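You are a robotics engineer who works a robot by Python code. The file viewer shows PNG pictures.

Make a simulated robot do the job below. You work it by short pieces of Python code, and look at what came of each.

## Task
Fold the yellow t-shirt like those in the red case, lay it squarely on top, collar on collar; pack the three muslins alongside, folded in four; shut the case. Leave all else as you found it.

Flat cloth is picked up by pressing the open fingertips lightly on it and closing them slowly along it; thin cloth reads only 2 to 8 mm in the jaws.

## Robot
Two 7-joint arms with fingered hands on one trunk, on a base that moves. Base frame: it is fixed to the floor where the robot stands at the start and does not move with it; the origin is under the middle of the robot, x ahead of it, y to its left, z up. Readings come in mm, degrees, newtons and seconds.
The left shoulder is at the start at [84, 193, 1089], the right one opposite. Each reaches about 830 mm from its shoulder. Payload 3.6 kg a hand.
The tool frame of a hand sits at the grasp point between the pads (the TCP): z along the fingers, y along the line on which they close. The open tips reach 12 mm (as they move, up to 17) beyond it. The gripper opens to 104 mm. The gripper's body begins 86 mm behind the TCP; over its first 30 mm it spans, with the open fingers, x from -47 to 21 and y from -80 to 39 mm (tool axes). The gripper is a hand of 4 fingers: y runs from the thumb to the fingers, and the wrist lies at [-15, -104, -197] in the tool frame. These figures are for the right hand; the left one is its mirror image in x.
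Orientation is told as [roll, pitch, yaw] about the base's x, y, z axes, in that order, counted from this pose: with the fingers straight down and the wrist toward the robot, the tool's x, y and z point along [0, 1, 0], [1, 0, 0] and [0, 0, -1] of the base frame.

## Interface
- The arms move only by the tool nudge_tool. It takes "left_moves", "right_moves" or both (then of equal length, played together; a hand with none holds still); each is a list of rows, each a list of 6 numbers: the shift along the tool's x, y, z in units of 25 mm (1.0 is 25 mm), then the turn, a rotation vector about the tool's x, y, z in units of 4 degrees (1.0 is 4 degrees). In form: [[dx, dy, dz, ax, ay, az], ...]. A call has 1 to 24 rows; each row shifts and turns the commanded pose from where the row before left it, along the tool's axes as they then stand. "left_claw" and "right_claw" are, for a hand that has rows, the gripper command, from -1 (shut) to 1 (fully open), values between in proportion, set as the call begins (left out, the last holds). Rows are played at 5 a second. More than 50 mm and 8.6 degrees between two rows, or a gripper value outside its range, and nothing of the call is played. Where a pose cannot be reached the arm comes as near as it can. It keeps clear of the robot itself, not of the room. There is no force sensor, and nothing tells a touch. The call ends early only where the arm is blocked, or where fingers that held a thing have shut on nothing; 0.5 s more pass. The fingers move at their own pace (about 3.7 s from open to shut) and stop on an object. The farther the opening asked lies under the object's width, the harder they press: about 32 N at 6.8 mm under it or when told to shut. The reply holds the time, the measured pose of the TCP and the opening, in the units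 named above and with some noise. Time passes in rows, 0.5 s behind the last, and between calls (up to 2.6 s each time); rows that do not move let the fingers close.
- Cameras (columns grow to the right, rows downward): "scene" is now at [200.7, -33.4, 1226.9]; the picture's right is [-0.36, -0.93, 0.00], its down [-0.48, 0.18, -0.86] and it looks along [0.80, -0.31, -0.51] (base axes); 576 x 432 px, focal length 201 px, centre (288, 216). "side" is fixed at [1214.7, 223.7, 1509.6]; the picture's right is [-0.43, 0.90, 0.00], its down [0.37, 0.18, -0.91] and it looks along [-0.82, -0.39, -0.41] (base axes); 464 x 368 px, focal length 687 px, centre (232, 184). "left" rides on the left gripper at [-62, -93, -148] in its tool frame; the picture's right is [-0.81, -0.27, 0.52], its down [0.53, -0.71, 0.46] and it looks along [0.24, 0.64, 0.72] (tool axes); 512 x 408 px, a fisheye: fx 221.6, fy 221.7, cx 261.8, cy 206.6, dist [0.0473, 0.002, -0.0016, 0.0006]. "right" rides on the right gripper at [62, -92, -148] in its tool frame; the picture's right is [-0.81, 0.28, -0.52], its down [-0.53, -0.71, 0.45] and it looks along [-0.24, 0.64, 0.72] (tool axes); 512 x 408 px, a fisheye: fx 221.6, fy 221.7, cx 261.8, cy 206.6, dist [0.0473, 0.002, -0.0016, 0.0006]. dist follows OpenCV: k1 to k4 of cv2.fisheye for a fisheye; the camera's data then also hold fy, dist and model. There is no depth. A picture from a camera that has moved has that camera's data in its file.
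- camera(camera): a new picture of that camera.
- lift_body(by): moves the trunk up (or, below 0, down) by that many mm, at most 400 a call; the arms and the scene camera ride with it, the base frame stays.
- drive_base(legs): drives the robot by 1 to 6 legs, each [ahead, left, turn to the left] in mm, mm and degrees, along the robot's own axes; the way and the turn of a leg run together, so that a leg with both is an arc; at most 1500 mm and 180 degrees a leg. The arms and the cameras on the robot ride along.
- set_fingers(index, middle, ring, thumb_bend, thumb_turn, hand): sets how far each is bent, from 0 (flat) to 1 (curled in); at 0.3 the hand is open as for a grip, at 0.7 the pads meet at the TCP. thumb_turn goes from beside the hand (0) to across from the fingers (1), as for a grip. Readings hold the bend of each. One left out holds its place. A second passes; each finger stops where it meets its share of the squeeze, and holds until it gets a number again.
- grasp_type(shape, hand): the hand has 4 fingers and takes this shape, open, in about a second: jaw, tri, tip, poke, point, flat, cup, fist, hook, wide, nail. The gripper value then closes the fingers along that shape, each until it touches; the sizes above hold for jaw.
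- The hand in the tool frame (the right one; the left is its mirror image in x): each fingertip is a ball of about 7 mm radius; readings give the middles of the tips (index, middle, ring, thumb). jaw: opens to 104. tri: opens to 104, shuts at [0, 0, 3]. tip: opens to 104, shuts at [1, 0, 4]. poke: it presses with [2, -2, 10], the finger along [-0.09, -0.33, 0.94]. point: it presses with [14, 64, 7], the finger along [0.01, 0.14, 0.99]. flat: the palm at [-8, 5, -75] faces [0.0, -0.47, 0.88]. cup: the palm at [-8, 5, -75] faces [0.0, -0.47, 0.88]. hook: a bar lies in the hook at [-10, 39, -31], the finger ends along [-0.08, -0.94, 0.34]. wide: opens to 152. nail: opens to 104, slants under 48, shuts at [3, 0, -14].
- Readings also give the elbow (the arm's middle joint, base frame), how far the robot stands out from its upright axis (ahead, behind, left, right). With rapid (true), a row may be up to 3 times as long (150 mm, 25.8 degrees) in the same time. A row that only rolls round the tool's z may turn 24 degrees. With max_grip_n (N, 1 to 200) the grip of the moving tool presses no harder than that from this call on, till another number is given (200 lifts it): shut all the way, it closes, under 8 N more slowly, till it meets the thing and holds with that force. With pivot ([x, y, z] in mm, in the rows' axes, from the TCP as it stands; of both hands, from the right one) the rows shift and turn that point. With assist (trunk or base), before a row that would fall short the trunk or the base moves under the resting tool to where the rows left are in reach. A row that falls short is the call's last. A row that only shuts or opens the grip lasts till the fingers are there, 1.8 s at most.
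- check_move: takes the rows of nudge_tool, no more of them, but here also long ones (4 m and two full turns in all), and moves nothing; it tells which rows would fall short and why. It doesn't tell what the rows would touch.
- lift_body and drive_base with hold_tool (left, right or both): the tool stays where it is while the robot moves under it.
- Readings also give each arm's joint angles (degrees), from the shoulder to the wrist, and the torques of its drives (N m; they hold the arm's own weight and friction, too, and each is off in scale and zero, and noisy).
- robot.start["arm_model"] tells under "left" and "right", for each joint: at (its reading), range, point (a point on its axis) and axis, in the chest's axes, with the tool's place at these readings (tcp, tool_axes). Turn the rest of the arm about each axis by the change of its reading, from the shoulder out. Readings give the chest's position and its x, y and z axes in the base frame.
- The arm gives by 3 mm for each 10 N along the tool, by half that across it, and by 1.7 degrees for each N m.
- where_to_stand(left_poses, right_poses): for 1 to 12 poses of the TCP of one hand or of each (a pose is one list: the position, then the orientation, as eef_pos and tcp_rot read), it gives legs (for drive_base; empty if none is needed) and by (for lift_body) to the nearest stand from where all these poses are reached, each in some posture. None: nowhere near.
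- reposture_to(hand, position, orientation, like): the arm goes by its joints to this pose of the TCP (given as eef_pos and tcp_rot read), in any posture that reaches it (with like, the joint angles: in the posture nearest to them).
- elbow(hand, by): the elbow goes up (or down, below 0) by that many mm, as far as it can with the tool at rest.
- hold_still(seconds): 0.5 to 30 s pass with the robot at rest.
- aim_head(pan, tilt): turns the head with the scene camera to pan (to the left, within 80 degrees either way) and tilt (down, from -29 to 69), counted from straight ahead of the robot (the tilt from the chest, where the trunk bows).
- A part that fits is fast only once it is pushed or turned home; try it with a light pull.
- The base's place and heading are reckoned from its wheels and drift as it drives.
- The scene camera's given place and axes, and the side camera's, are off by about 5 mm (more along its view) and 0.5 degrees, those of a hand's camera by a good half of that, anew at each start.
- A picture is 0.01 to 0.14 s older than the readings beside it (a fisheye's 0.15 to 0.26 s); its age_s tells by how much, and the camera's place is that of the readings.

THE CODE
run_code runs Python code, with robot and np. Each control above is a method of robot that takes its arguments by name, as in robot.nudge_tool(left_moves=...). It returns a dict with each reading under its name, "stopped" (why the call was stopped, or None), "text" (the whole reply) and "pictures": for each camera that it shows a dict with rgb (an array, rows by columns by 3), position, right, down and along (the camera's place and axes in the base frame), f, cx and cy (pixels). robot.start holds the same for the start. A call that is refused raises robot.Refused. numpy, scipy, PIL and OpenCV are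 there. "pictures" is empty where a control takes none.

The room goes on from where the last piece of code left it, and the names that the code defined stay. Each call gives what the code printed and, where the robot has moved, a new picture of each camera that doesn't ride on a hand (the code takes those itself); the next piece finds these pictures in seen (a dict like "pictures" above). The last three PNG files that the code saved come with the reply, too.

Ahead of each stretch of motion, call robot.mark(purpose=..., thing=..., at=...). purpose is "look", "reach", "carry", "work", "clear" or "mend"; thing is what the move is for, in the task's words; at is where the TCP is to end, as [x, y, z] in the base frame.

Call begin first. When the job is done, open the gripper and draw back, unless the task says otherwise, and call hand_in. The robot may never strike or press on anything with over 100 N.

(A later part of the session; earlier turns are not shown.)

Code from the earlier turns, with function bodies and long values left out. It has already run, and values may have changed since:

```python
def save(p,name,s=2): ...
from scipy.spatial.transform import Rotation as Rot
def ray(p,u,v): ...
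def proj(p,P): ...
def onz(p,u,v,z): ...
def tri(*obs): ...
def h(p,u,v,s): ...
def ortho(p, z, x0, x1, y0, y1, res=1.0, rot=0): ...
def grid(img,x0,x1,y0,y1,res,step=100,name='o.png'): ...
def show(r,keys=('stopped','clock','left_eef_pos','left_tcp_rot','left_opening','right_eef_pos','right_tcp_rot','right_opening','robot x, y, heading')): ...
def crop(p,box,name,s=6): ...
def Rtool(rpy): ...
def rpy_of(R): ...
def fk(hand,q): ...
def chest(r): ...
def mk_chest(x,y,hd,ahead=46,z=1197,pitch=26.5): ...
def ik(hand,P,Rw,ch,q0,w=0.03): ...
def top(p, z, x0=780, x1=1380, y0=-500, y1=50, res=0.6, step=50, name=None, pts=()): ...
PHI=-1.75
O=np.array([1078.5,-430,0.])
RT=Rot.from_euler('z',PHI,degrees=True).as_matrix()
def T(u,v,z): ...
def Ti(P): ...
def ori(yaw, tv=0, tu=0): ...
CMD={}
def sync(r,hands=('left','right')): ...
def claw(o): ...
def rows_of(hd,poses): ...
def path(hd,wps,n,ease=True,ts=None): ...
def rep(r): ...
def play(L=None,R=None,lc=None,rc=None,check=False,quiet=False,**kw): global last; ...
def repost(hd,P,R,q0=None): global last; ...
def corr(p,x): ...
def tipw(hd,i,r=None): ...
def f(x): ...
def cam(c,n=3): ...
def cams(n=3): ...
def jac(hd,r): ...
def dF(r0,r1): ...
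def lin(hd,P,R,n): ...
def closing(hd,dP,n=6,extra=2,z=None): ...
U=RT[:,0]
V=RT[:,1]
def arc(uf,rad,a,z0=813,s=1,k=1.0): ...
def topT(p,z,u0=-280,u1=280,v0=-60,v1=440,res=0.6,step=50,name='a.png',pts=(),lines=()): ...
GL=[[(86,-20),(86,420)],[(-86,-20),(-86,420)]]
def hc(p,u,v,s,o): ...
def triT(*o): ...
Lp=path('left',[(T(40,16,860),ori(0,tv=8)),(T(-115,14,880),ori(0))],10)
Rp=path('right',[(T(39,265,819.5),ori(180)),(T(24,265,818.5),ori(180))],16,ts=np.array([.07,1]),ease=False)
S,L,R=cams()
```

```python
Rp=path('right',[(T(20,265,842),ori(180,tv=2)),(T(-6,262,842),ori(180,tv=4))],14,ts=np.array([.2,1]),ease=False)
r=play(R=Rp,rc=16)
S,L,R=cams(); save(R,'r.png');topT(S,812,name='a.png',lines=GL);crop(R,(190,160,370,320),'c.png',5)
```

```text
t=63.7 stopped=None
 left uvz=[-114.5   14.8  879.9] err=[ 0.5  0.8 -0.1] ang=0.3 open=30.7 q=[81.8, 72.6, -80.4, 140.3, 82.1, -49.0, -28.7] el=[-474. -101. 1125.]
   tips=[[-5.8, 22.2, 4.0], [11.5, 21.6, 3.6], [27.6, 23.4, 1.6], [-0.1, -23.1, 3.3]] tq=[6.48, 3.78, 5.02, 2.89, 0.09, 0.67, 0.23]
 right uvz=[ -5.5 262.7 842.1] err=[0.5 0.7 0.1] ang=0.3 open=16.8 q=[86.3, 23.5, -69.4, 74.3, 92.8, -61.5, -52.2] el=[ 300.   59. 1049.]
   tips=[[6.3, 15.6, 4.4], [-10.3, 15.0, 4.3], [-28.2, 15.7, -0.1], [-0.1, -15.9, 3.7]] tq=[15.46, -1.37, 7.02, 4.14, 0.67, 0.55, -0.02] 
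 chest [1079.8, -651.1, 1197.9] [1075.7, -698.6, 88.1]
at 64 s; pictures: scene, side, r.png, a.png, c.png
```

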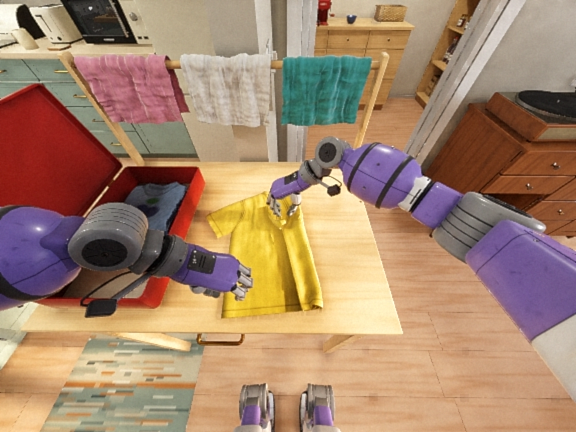

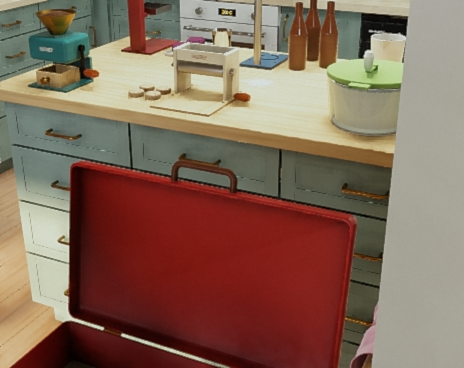

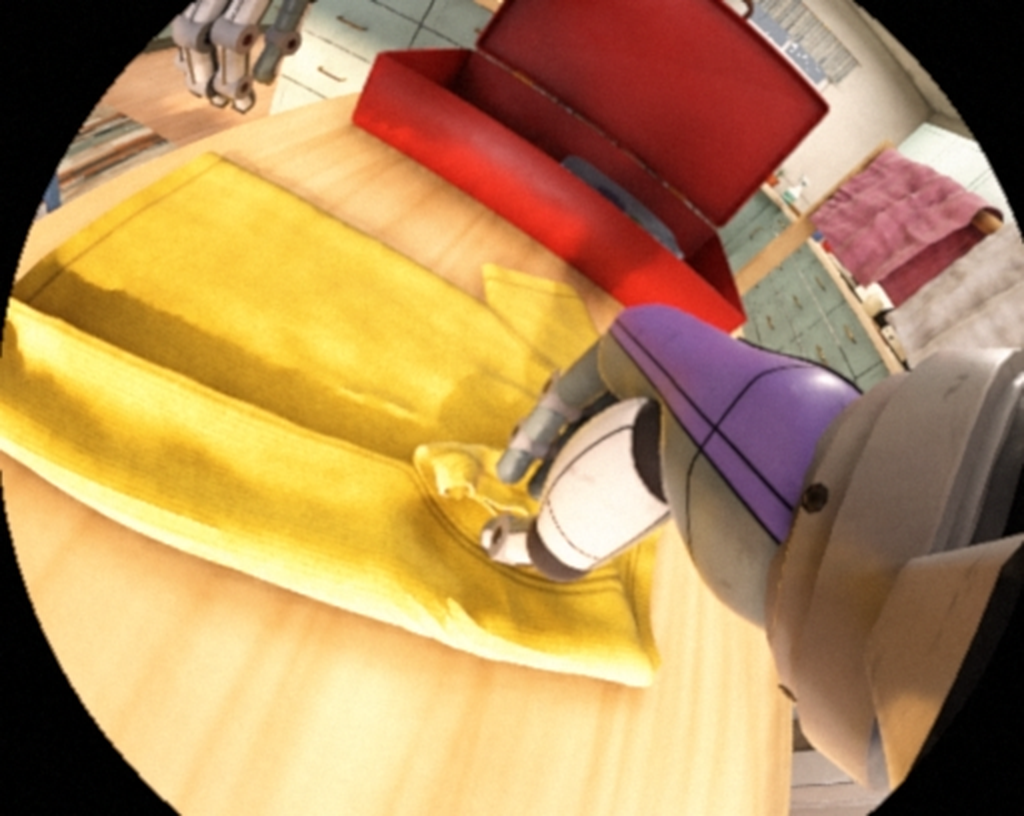

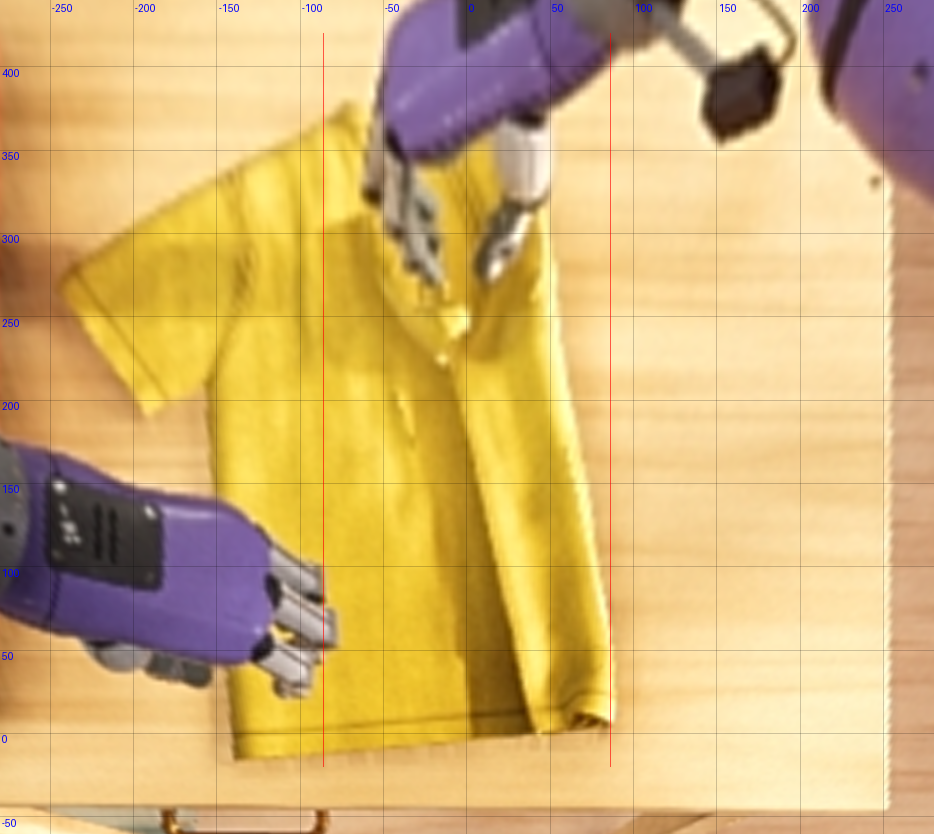

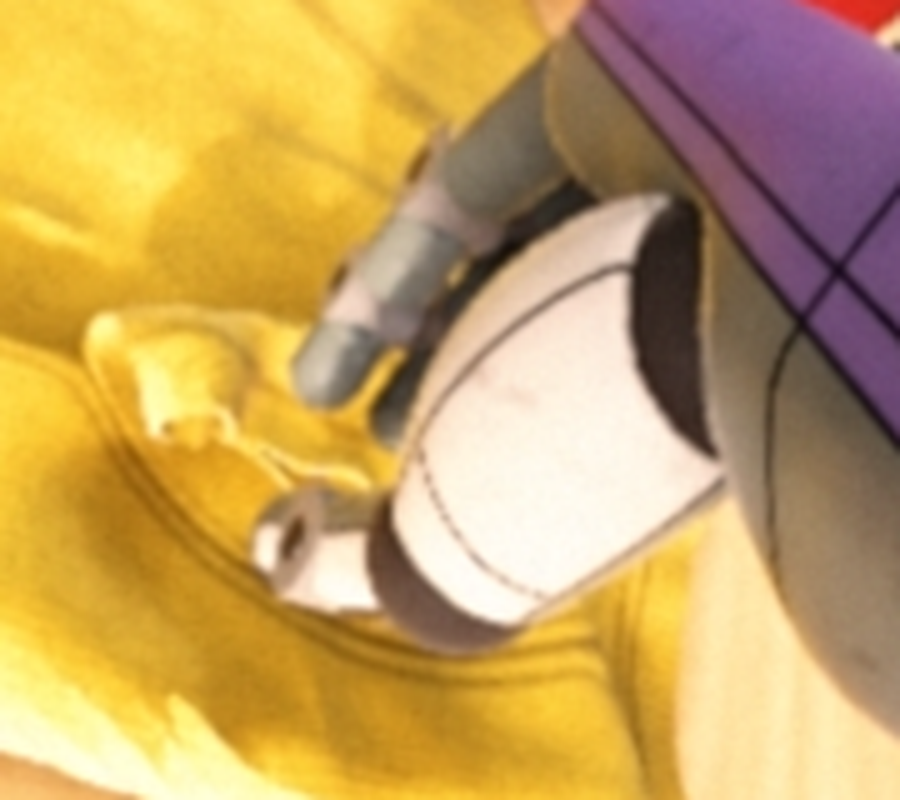

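```python
r=play(R=path('right',[(T(-11,262,815.7),ori(180,tv=9))],4),quiet=True)
print(Ti(r['right_eef_pos']),r['right_fingertips'])
Rp=[]
for i in range(1,17):
    f_=i/16; sep=31+88*min(1,f_+0.05); tv=np.degrees(np.arcsin((4.7+1.7*f_)/sep))
    Rp.append((T(-11-11*f_,262,815.7-2*f_),ori(180,tv=tv)))
r=play(R=Rp,rc=104)
S,L,R=cams(); save(R,'r.png');topT(S,808,name='a.png',lines=GL)
```

```text
[-11.3 263.  818.7] [[6.3, 15.6, 4.4], [-10.3, 15.0, 4.3], [-28.2, 15.7, -0.1], [-0.1, -15.9, 3.7]]
t=68.7 stopped=None
 left uvz=[-114.3   14.3  880.2] err=[0.7 0.3 0.2] ang=0.2 open=30.7 q=[81.9, 72.7, -80.3, 140.5, 82.2, -49.1, -28.5] el=[-474. -101. 1124.]
   tips=[[-5.8, 22.2, 4.0], [11.5, 21.6, 3.6], [27.6, 23.4, 1.6], [-0.1, -23.1, 3.3]] tq=[6.37, 3.47, 5.02, 2.71, 0.07, 0.6, 0.26]
 right uvz=[-22.3 262.8 816. ] err=[-0.3  0.8  2.3] ang=0.3 open=101.0 q=[85.8, 20.0, -72.0, 70.1, 92.0, -58.8, -53.2] el=[ 282.   62. 1042.]
   tips=[[6.3, 55.2, 3.9], [-10.9, 59.0, 4.7], [-27.8, 59.0, 0.5], [-0.3, -60.2, 2.8]] tq=[13.57, -1.63, 5.56, 2.94, 0.79, 0.32, -0.09] 
 chest [1079.9, -651.2, 1197.3] [1075.7, -698.6, 88.1]
at 69 s; pictures: scene, side, r.png, a.png
```

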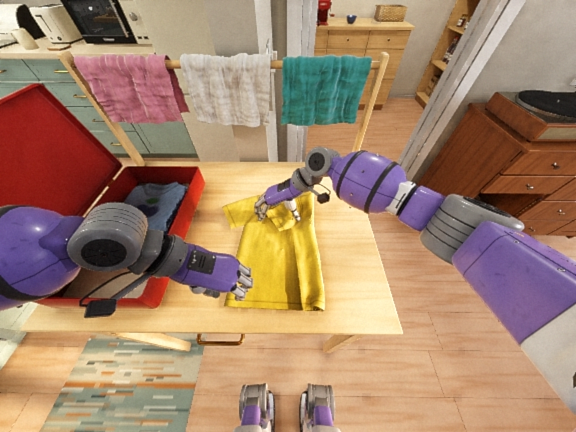

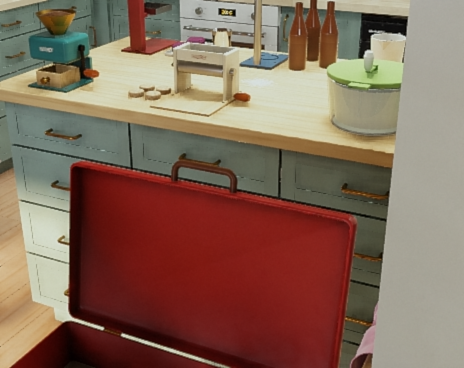

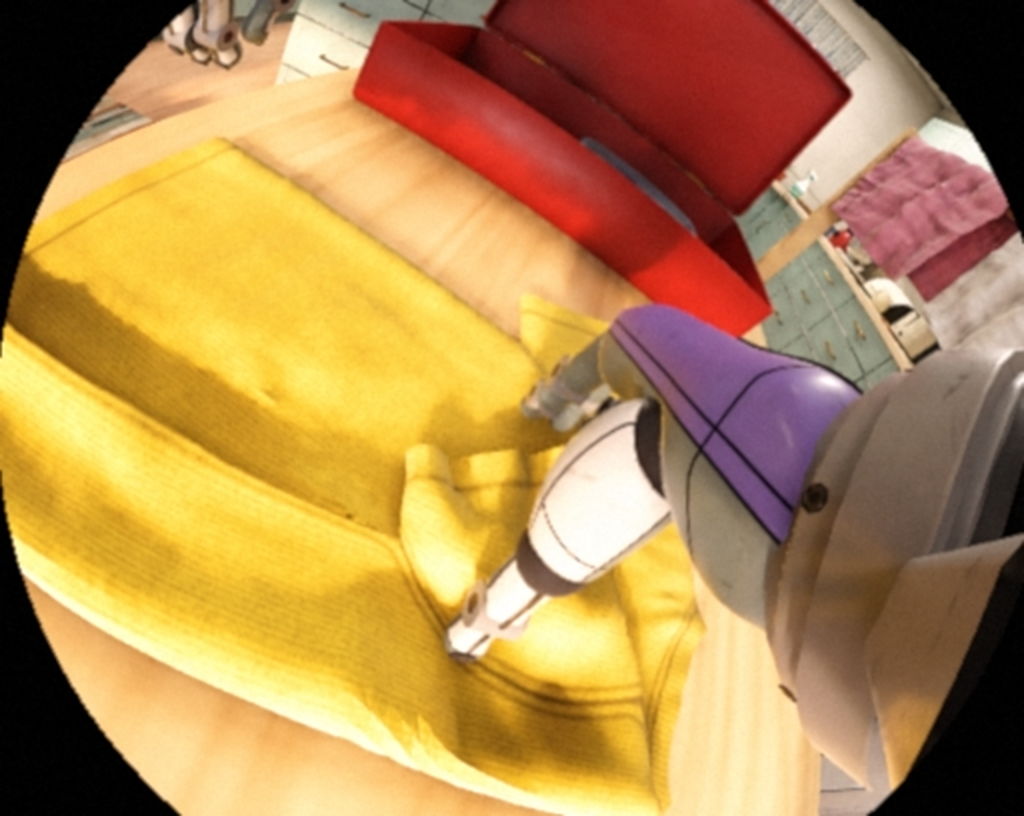

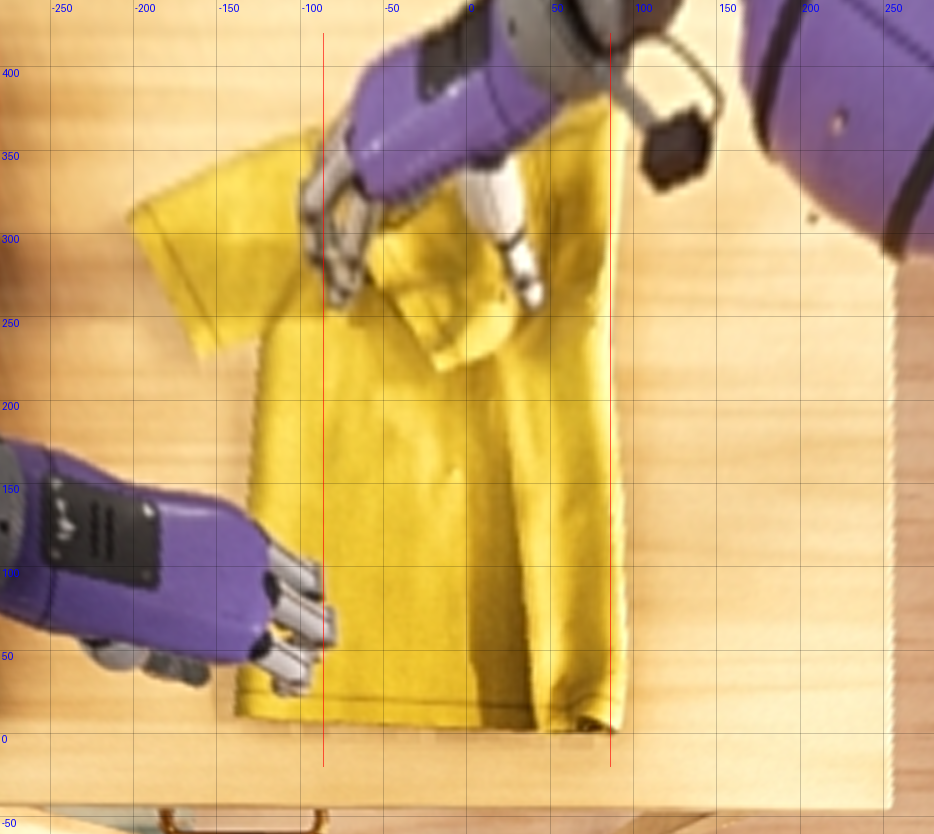

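```python
def at_tip(P,R,tip): return (np.array(P)-R@np.array(tip,float),R)
Rf=ori(180,tv=-10); ftip=[-2.5,21.9,3.9]
wr=[(T(-15,265,850),ori(180)),at_tip(T(27,300,838),Rf,ftip),at_tip(T(27,300,812),Rf,ftip)]
Rl=ori(28,tv=0)
wl=[(T(-165,150,900),ori(14)),(T(-167,274,865),Rl),(T(-167,276,810.5),Rl)]
Lp=path('left',wl,16,ts=np.array([.35,.72,1]));Rp=path('right',wr,16,ts=np.array([.25,.75,1]))
play(L=Lp,R=Rp,check=True)
r=play(L=Lp,R=Rp,rc=30)
S,L,R=cams(); save(R,'r.png');save(L,'l.png');topT(S,808,name='a.png',lines=GL)
```

```text
every row is in reach
left fingertips at the last pose, as now bent (base frame): [[943.0, -145.0, 807.0], [935.0, -130.0, 807.0], [929.0, -114.0, 810.0], [900.0, -159.0, 808.0]]
right fingertips at the last pose, as now bent (base frame): [[1081.0, -138.0, 806.0], [1078.0, -121.0, 806.0], [1078.0, -104.0, 808.0], [1194.0, -136.0, 828.0]]
t=72.4 stopped=None
 left uvz=[-165.5  276.5  812.7] err=[1.5 0.5 2.2] ang=0.5 open=31.0 q=[85.2, 49.1, -76.0, 83.9, 94.0, -46.3, -39.0] el=[-401.   -6. 1078.]
   tips=[[-6.0, 20.9, 3.7], [11.7, 20.2, 2.2], [27.6, 23.4, 1.6], [-0.1, -23.1, 3.3]] tq=[10.77, 3.98, 5.54, 1.21, -0.23, 0.34, 0.17]
 right uvz=[ 47.1 298.  820.5] err=[-0.8  0.5  0.9] ang=0.2 open=29.0 q=[91.7, 19.4, -74.0, 61.3, 88.2, -68.6, -55.3] el=[ 277.   77. 1069.]
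   tips=[[6.3, 22.1, 3.6], [-11.1, 22.0, 4.6], [-28.3, 23.0, 0.8], [-1.0, -21.6, 2.7]] tq=[14.99, -0.62, 5.89, 3.17, 0.4, 0.33, -0.05] 
 chest [1079.9, -651.4, 1197.7] [1075.7, -698.6, 88.1]
at 72 s; pictures: scene, side, r.png, l.png, a.png
```

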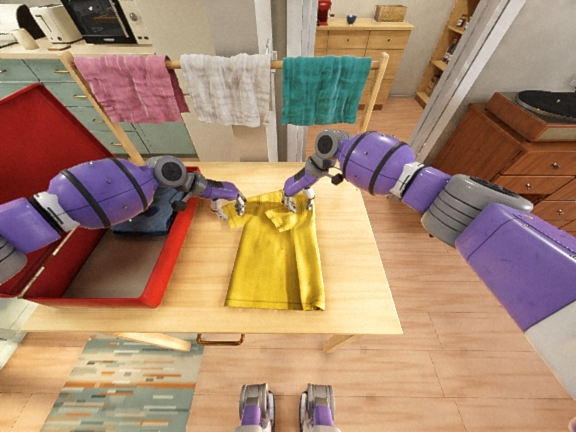

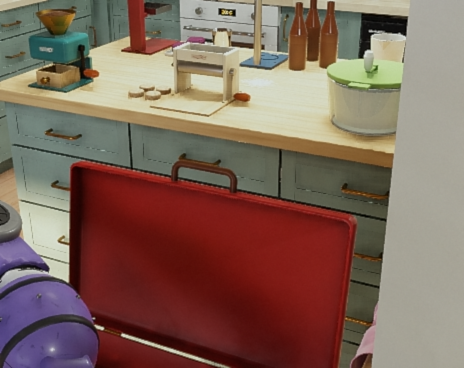

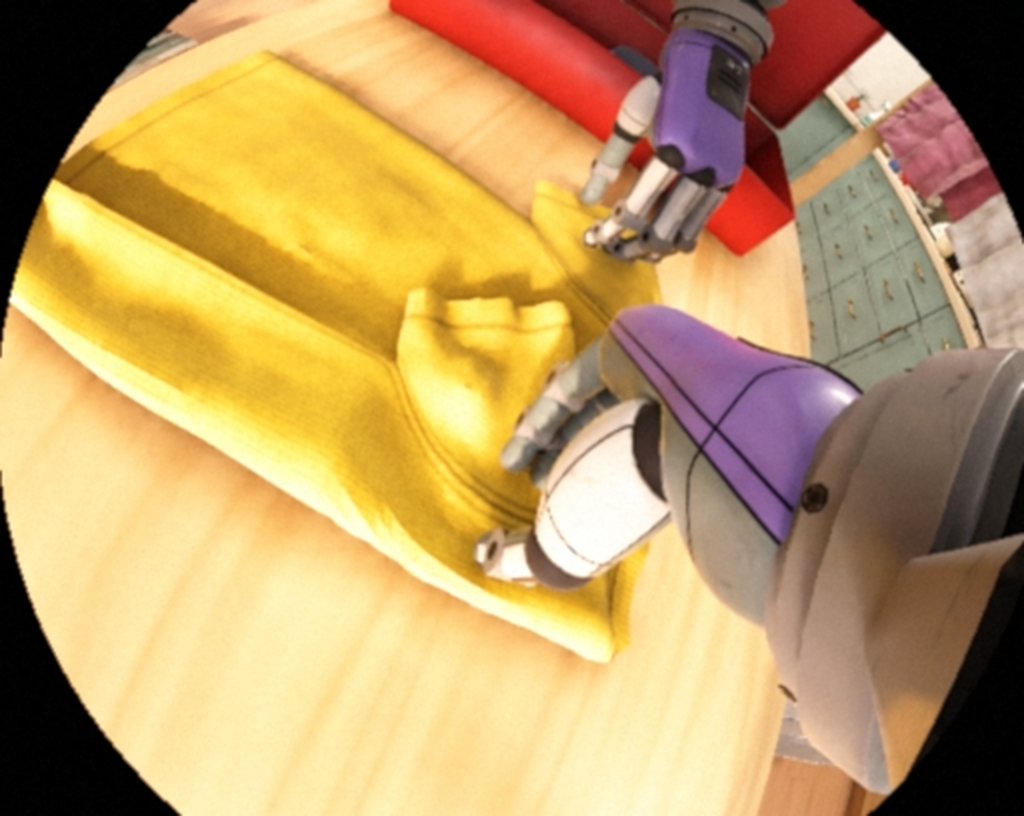

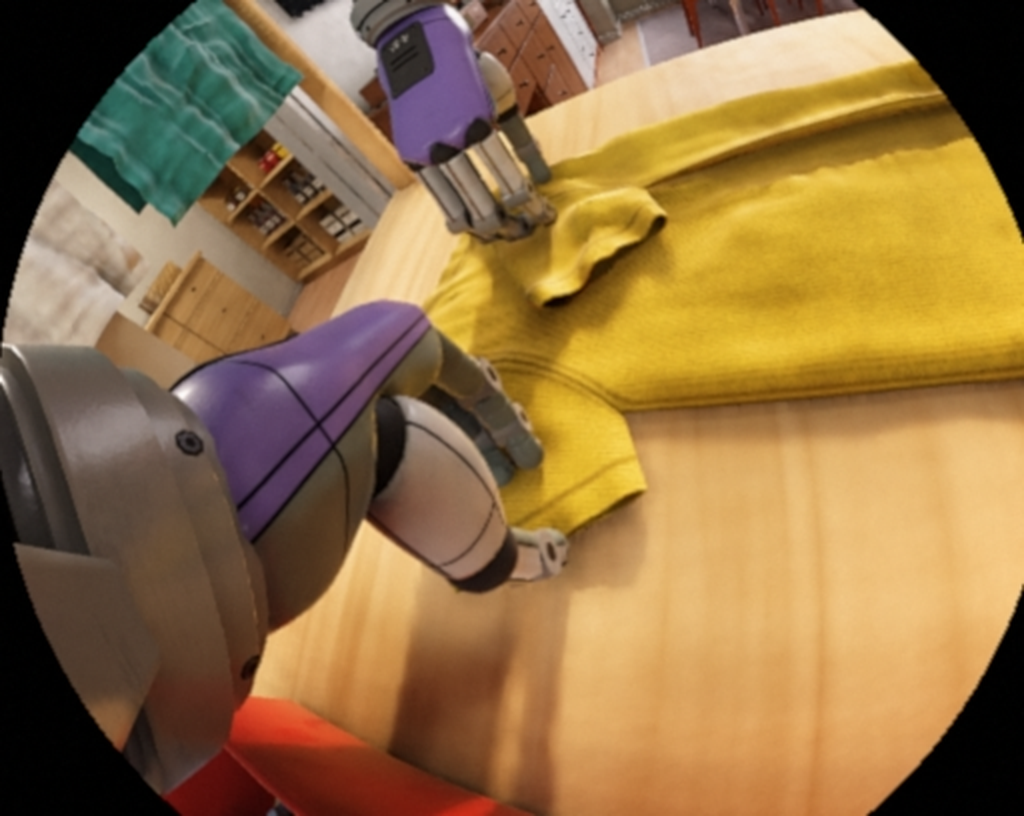

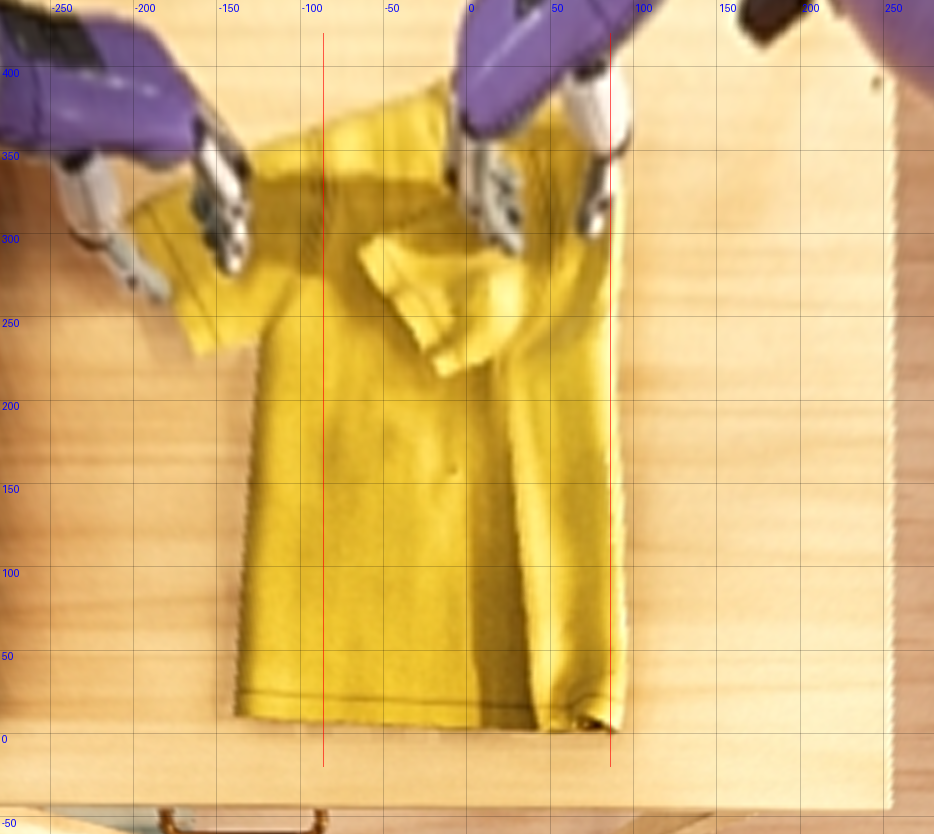

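```python
Rp=path('right',[at_tip(T(33,300,813.2),Rf,ftip),at_tip(T(62,299,813.2),Rf,ftip)],7,ts=np.array([.2,1]),ease=False)
r=play(R=Rp)
S,L,R=cams(); save(R,'r.png');save(L,'l.png');topT(S,808,name='a.png',lines=GL)
```

```text
t=74.4 stopped=None
 left uvz=[-165.9  276.4  812.7] err=[1.1 0.4 2.2] ang=0.5 open=31.4 q=[86.5, 49.4, -78.0, 84.0, 95.0, -45.4, -39.0] el=[-403.   -4. 1082.]
   tips=[[-5.7, 21.8, 4.5], [11.6, 21.9, 2.8], [27.6, 23.4, 1.6], [-0.1, -23.1, 3.3]] tq=[11.2, 2.46, 5.32, 1.72, -0.13, 0.26, 0.24]
 right uvz=[ 81.9 296.2 821.6] err=[-1.  -0.3  0.8] ang=0.2 open=30.4 q=[91.8, 24.4, -74.5, 64.1, 90.5, -68.8, -57.4] el=[ 304.   69. 1072.]
   tips=[[5.0, 21.3, 2.7], [-10.8, 22.8, 4.5], [-28.3, 23.0, 0.8], [0.3, -23.0, 3.4]] tq=[15.89, -0.92, 6.49, 2.41, 0.5, 0.27, -0.08] 
 chest [1079.9, -651.3, 1197.3] [1075.7, -698.6, 88.1]
at 74 s; pictures: scene, side, r.png, l.png, a.png
```

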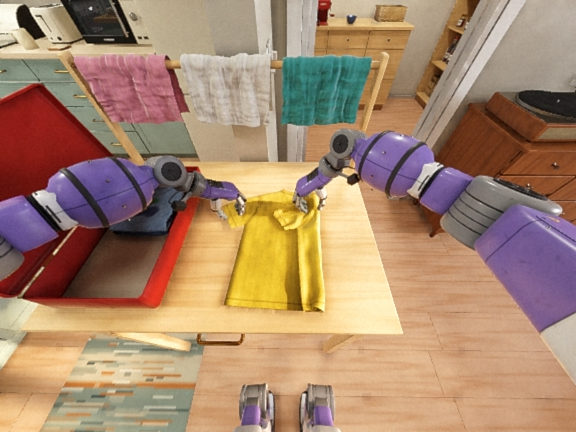

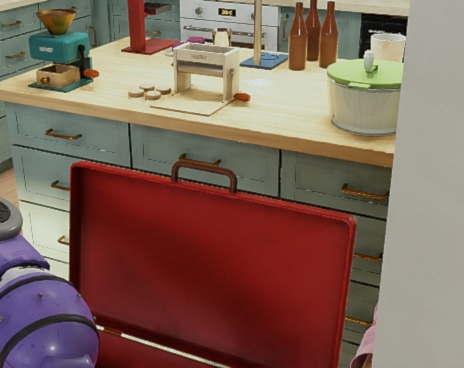

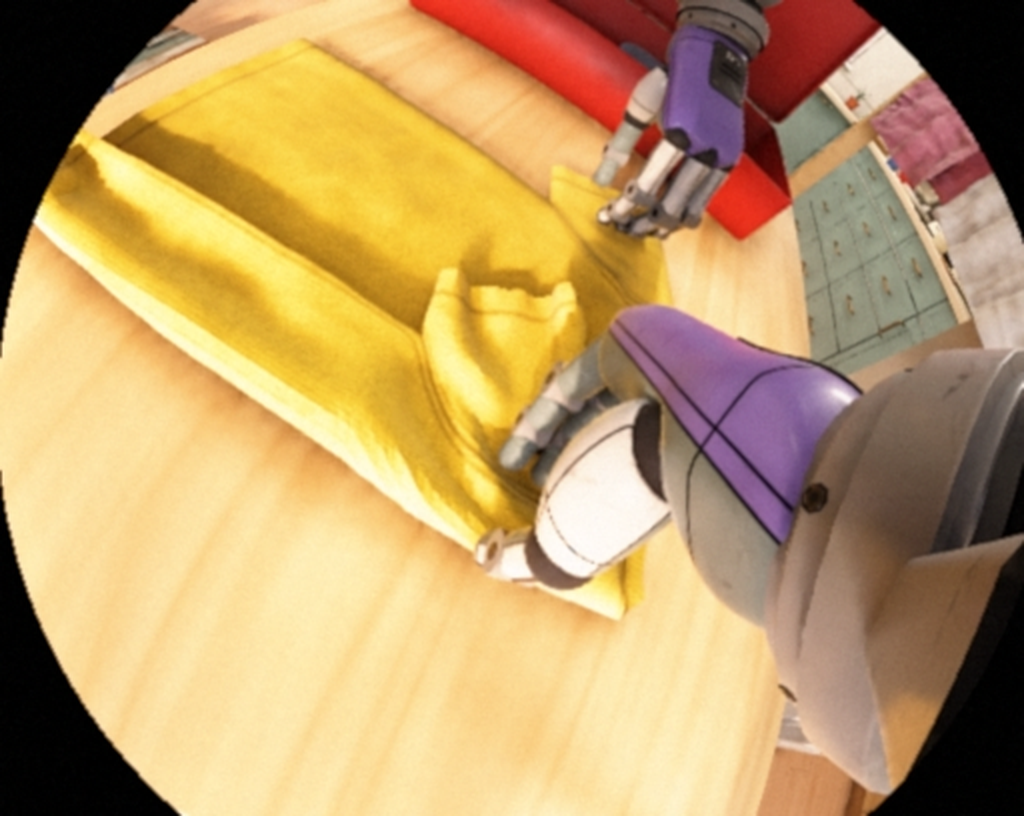

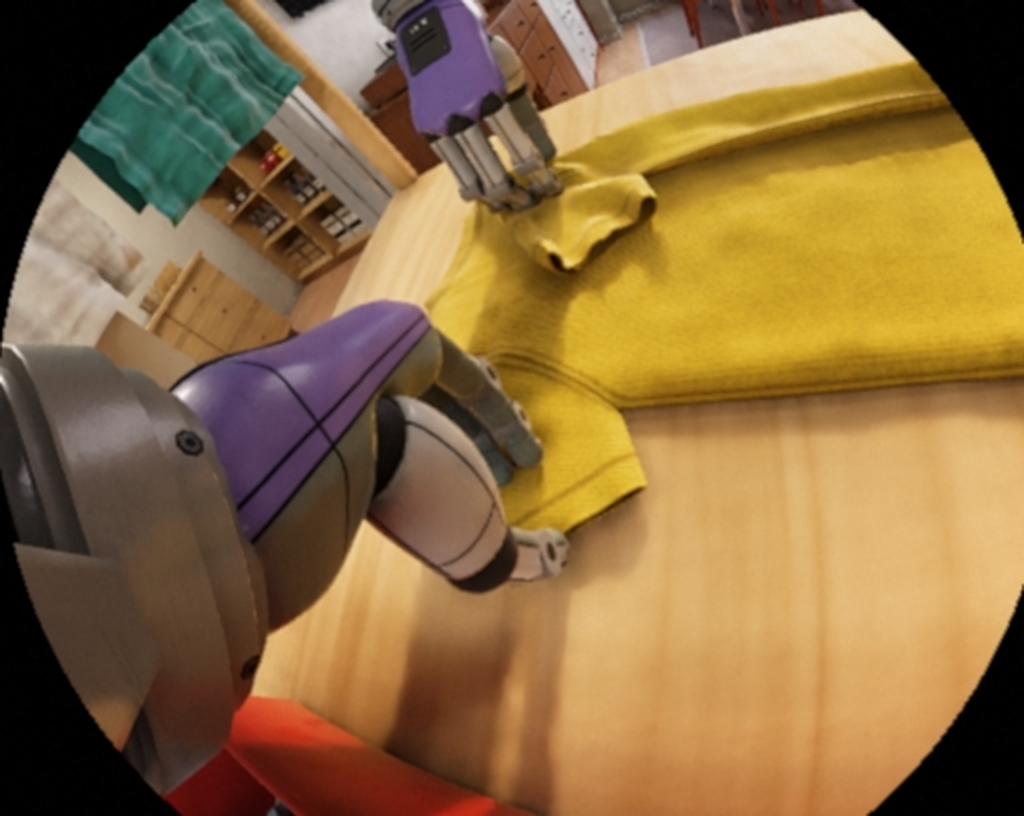

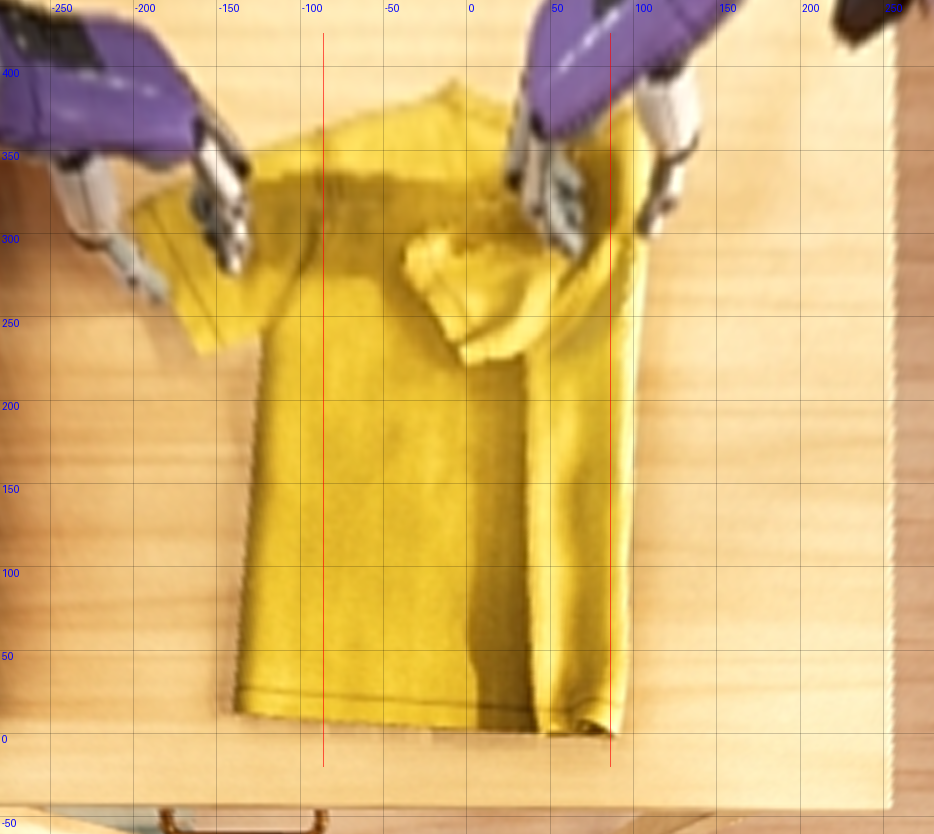

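```python
Rp=path('right',[at_tip(T(88,300,813.4),Rf,ftip)],5,ease=False)
Rp+=[at_tip(T(88,300,813.4),Rf,ftip),at_tip(T(88,298,825),Rf,ftip),at_tip(T(90,285,850),Rf,ftip),at_tip(T(95,255,875),Rf,ftip)]
r=play(R=Rp)
S,L,R=cams(); save(R,'r.png');save(L,'l.png');topT(S,808,name='a.png',lines=GL)
```

```text
t=76.8 stopped=None
 left uvz=[-165.5  276.6  812.9] err=[1.5 0.6 2.4] ang=0.5 open=31.0 q=[86.7, 49.4, -77.9, 84.2, 95.0, -45.4, -38.9] el=[-403.   -4. 1081.]
   tips=[[-5.7, 21.8, 4.5], [11.0, 22.4, 4.7], [27.6, 23.4, 1.6], [-0.1, -23.1, 3.3]] tq=[11.33, 3.11, 4.92, 1.41, -0.21, 0.2, 0.19]
 right uvz=[115.3 252.6 883.1] err=[-0.6  0.1  0.5] ang=0.2 open=28.7 q=[94.2, 37.6, -72.8, 85.8, 91.7, -72.9, -47.2] el=[ 369.   45. 1095.]
   tips=[[5.9, 21.3, 3.8], [-10.8, 22.8, 4.5], [-28.3, 23.0, 0.8], [0.3, -23.0, 3.4]] tq=[14.99, -0.24, 7.92, 2.12, 0.73, 0.33, -0.11] 
 chest [1079.8, -651.0, 1196.6] [1075.6, -698.5, 88.1]
at 77 s; pictures: scene, side, r.png, l.png, a.png
```

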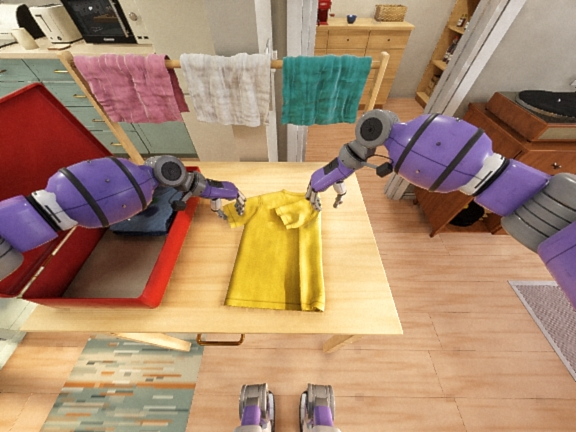

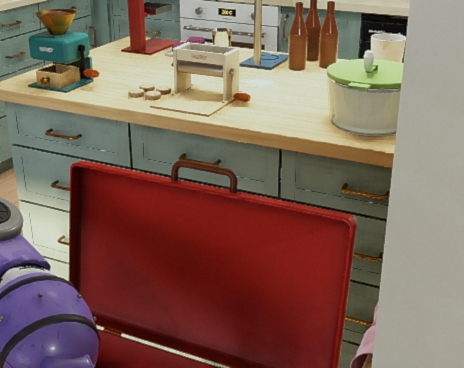

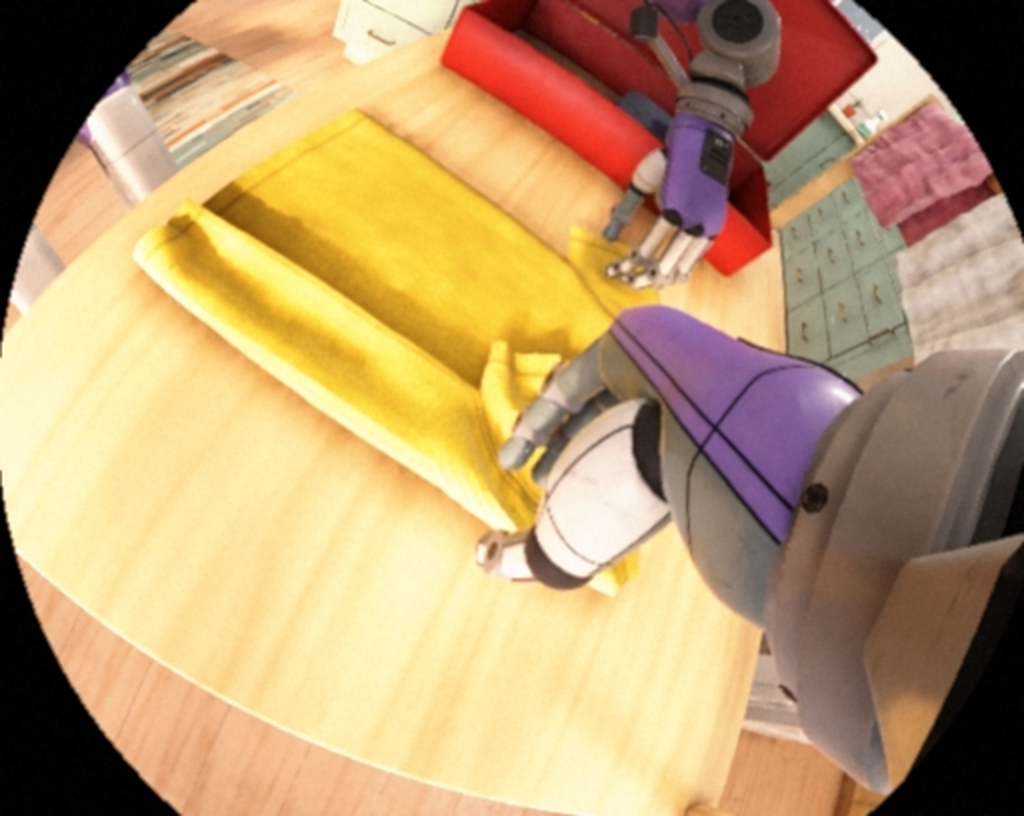

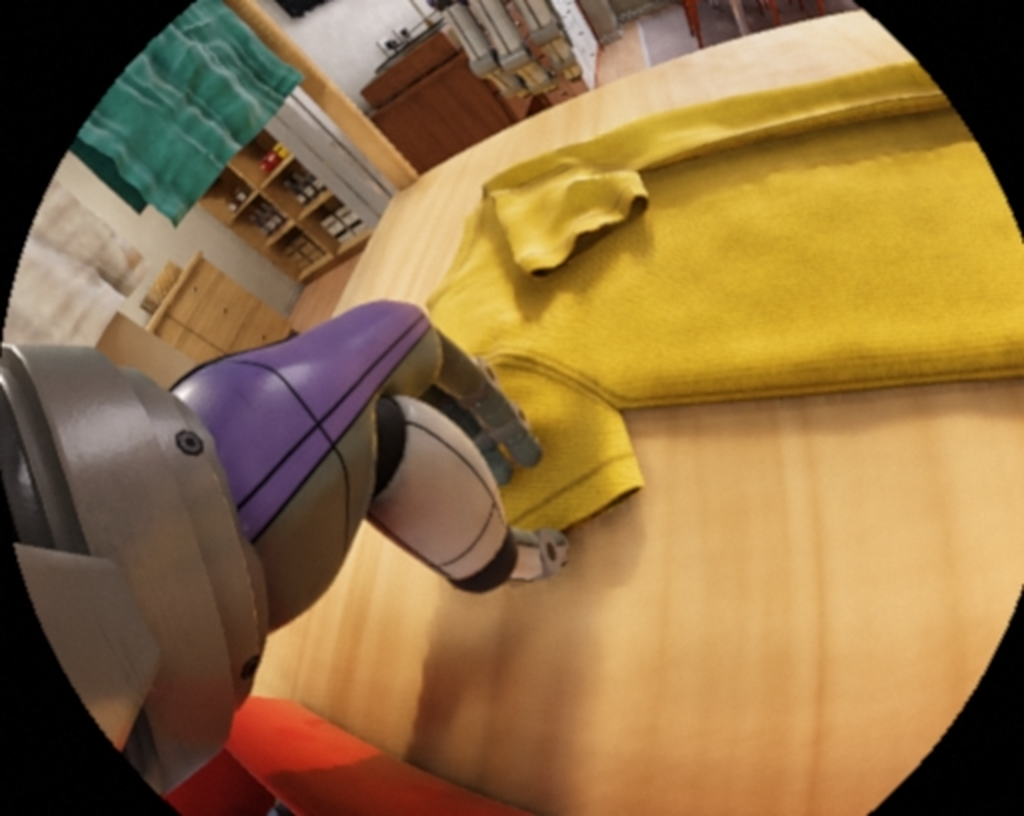

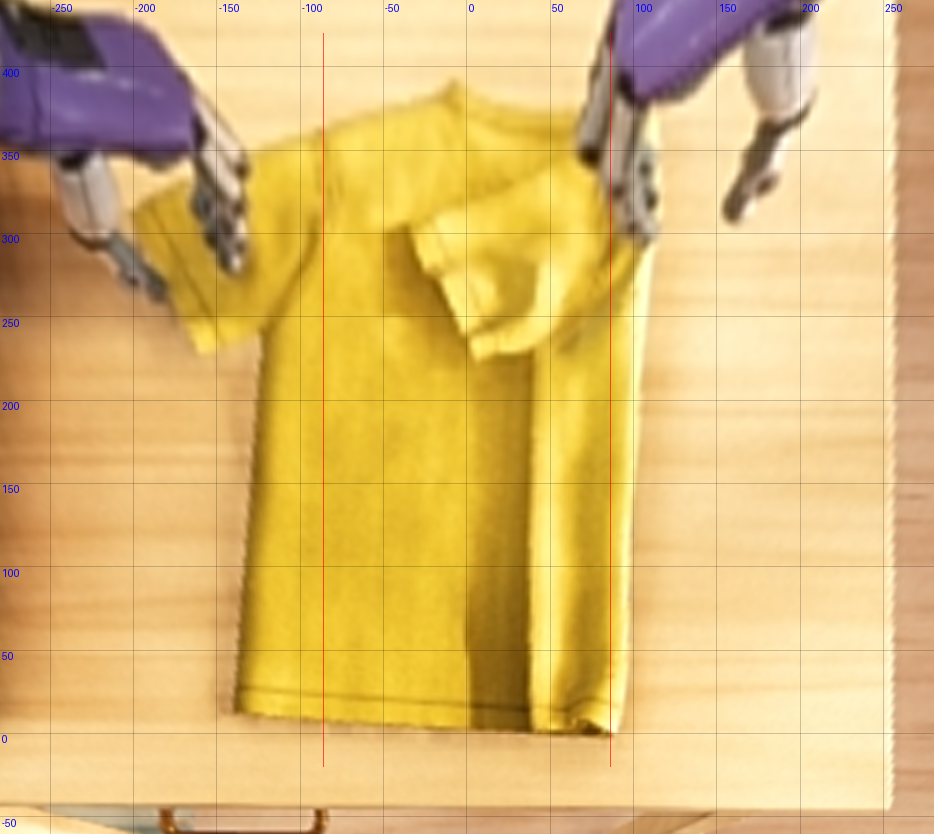

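```python
def setframe(o,phi):
    global O,PHI,RT,U,V
    O=np.array([o[0],o[1],0.]);PHI=phi;RT=Rot.from_euler('z',PHI,degrees=True).as_matrix();U=RT[:,0];V=RT[:,1]
FR0=(O.copy(),PHI)
setframe(T(11,3,0),-5.65)
robot.mark(purpose='reach',thing='yellow t-shirt, left hem corner',at=T(-132,14,812).tolist())
Rp=path('right',[(T(20,130,895),ori(180,tv=-4)),(T(-120,22,868),ori(180)),(T(-132,14,824),ori(180))],14,ts=np.array([.33,.75,1]))
play(R=Rp,check=True)
r=play(R=Rp)
S,L,R=cams(); GL=[[(80,-20),(80,420)],[(-90,-20),(-90,420)]]
save(R,'r.png');topT(S,805,name='a.png',lines=GL);topT(R,804,-220,-40,-50,120,0.25,10,name='b.png',pts=[Ti(tipw('right',i)) for i in range(4)])
```

```text
every row is in reach
right fingertips at the last pose, as now bent (base frame): [[936.0, -404.0, 820.0], [937.0, -387.0, 820.0], [938.0, -370.0, 824.0], [981.0, -402.0, 821.0]]
t=80.1 stopped=None
 left uvz=[-194.9  260.7  812.3] err=[1.3 0.5 1.8] ang=0.4 open=21.8 q=[86.6, 49.3, -78.0, 84.0, 95.0, -45.4, -39.0] el=[-412.  -35. 1081.]
   tips=[[-6.0, 16.4, 3.3], [10.6, 16.6, 3.0], [27.1, 13.9, 1.0], [0.3, -15.3, 1.8]] tq=[11.13, 3.69, 5.09, 1.52, -0.16, 0.2, 0.2]
 right uvz=[-132.7   13.9  823.8] err=[-0.7 -0.1 -0.2] ang=0.4 open=28.7 q=[77.9, 18.5, -86.7, 117.4, 47.0, -61.6, 10.3] el=[ 259.   51. 1000.]
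   tips=[[5.9, 21.3, 3.8], [-10.8, 22.8, 4.5], [-28.3, 23.0, 0.8], [0.3, -23.0, 3.4]] tq=[9.92, -2.2, 6.57, 5.31, -0.02, 0.7, -0.05] 
 chest [1079.9, -651.2, 1197.3] [1075.7, -698.6, 88.1]
at 80 s; pictures: scene, side, r.png, a.png, b.png
```

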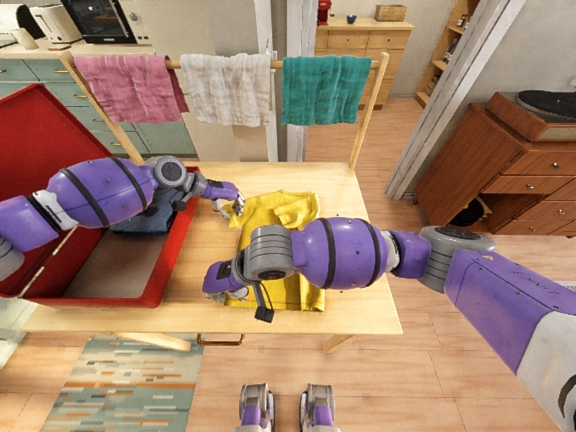

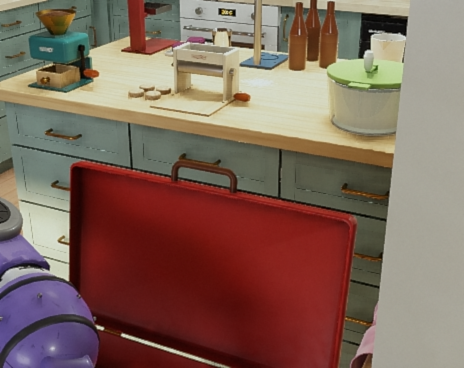

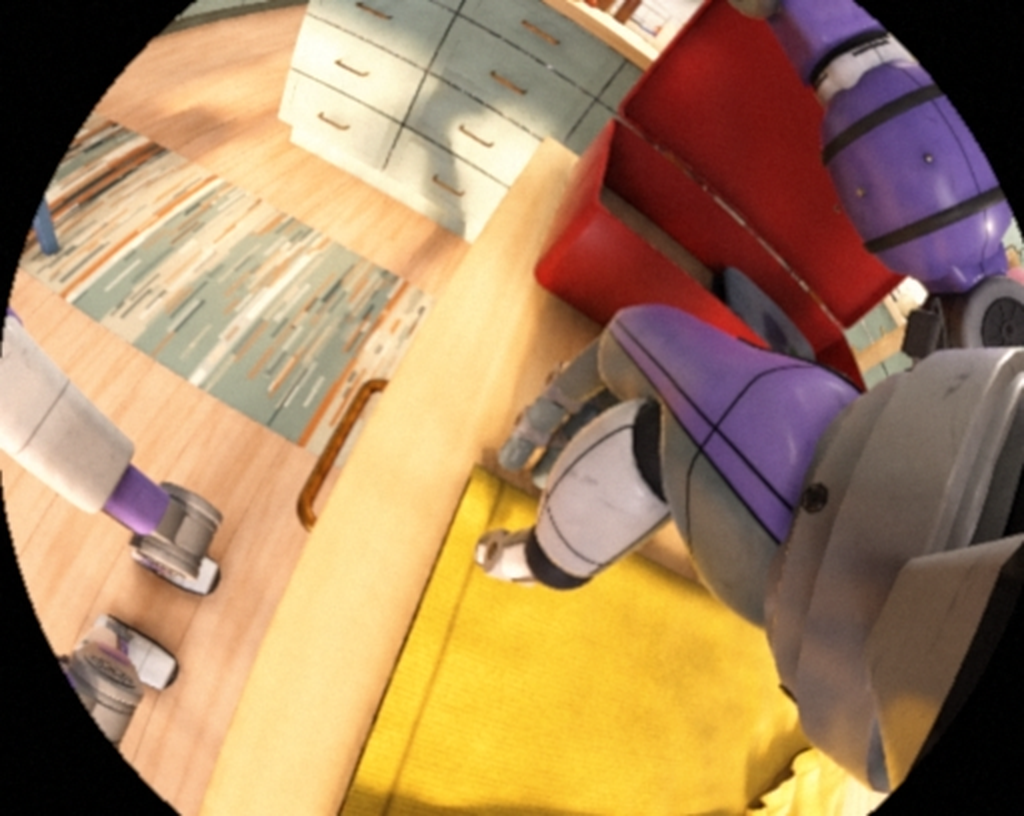

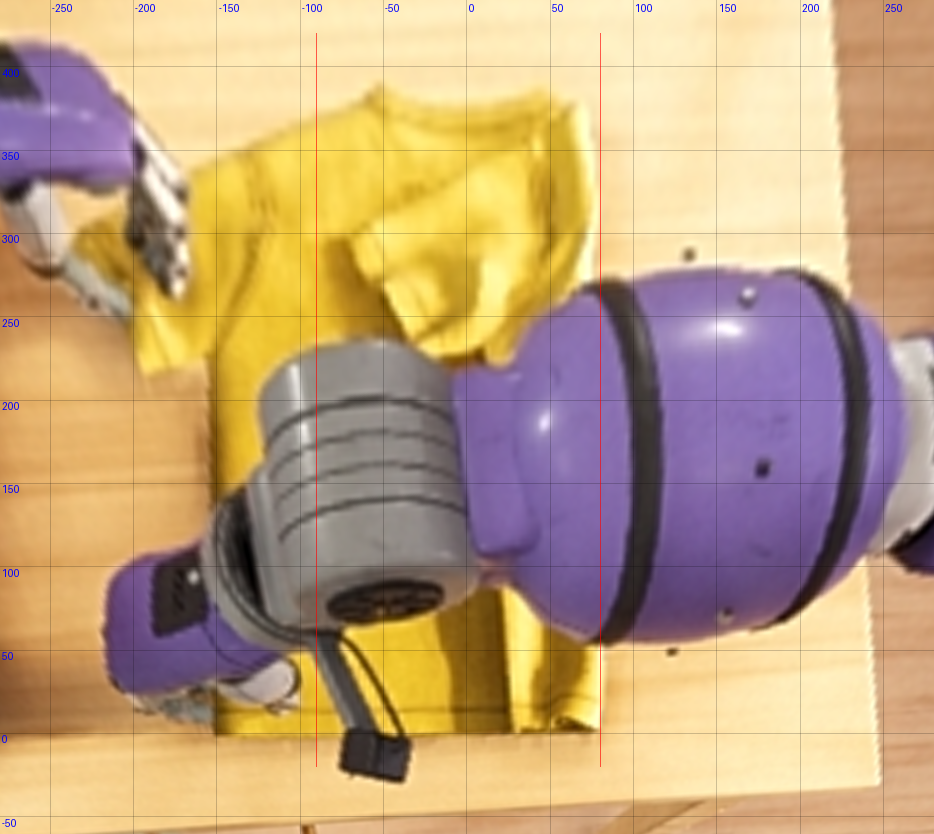

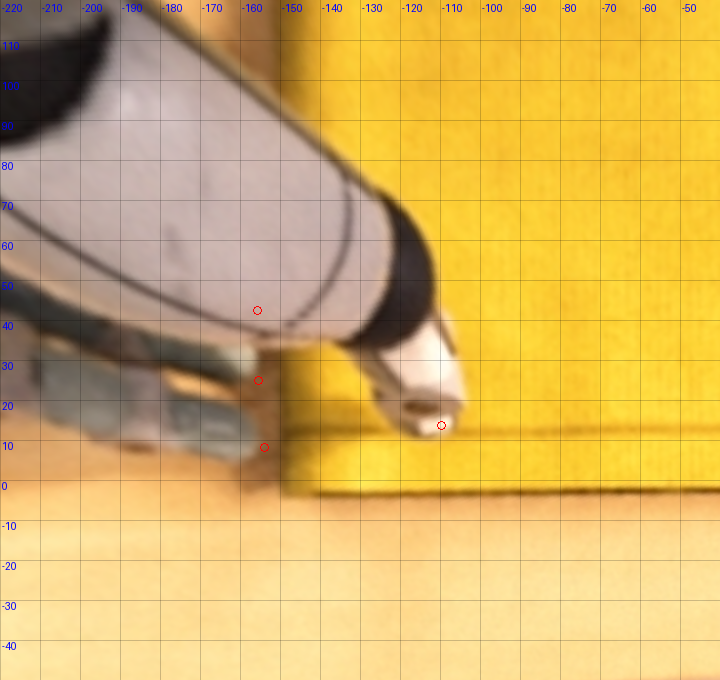

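```python
crop(L,(200,180,360,320),'l0.png',5)
r=play(R=path('right',[(T(-132,13,810),ori(180))],3),quiet=True); print(Ti(r['right_eef_pos']),r['left_opening'])
def closing2(hd,dP,n=5,extra=3,z=None):
    P,R=CMD[hd]; out=[]
    for i in range(1,n+extra+1):
        Q=P+dP*min((i+1)/(n+1),1)
        if z is not None: Q[2]=z
        out.append((Q,R))
    return out
dl=CMD['left'][1][:,1]
r=play(L=closing2('left',9*dl,n=4,extra=3),R=closing2('right',14*U,n=5,extra=2,z=810.5),lc=0,rc=0)
S,L,R=cams(); crop(L,(180,170,360,320),'l.png',5);crop(R,(190,170,370,320),'r.png',5)
```

```text
[-133.1   12.8  813.7] 20.5
t=82.9 stopped=None
 left uvz=[-187.3  265.2  812.7] err=[1.2 0.2 2.2] ang=0.3 open=4.3 q=[86.9, 47.9, -78.1, 83.1, 94.4, -45.6, -38.2] el=[-407.  -30. 1080.]
   tips=[[-6.9, 10.7, 4.2], [11.1, 4.7, 2.2], [26.9, 4.9, 1.2], [-1.8, -1.7, -0.2]] tq=[11.54, 3.51, 5.41, 1.57, -0.31, 0.4, 0.23]
 right uvz=[-119.9   12.7  814.3] err=[-1.9 -0.3  3.8] ang=0.3 open=0.0 q=[76.7, 21.1, -87.1, 118.3, 46.4, -60.1, 9.2] el=[272.  45. 997.]
   tips=[[6.0, 2.8, 4.4], [-10.4, 4.4, 5.0], [-28.0, -0.5, 0.8], [-1.3, -10.1, 2.5]] tq=[8.32, -0.41, 3.99, 2.34, -0.41, -0.01, -0.21] 
 chest [1079.9, -651.8, 1197.3] [1075.7, -698.6, 88.1]
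at 83 s; pictures: scene, side, l0.png, l.png, r.png
```

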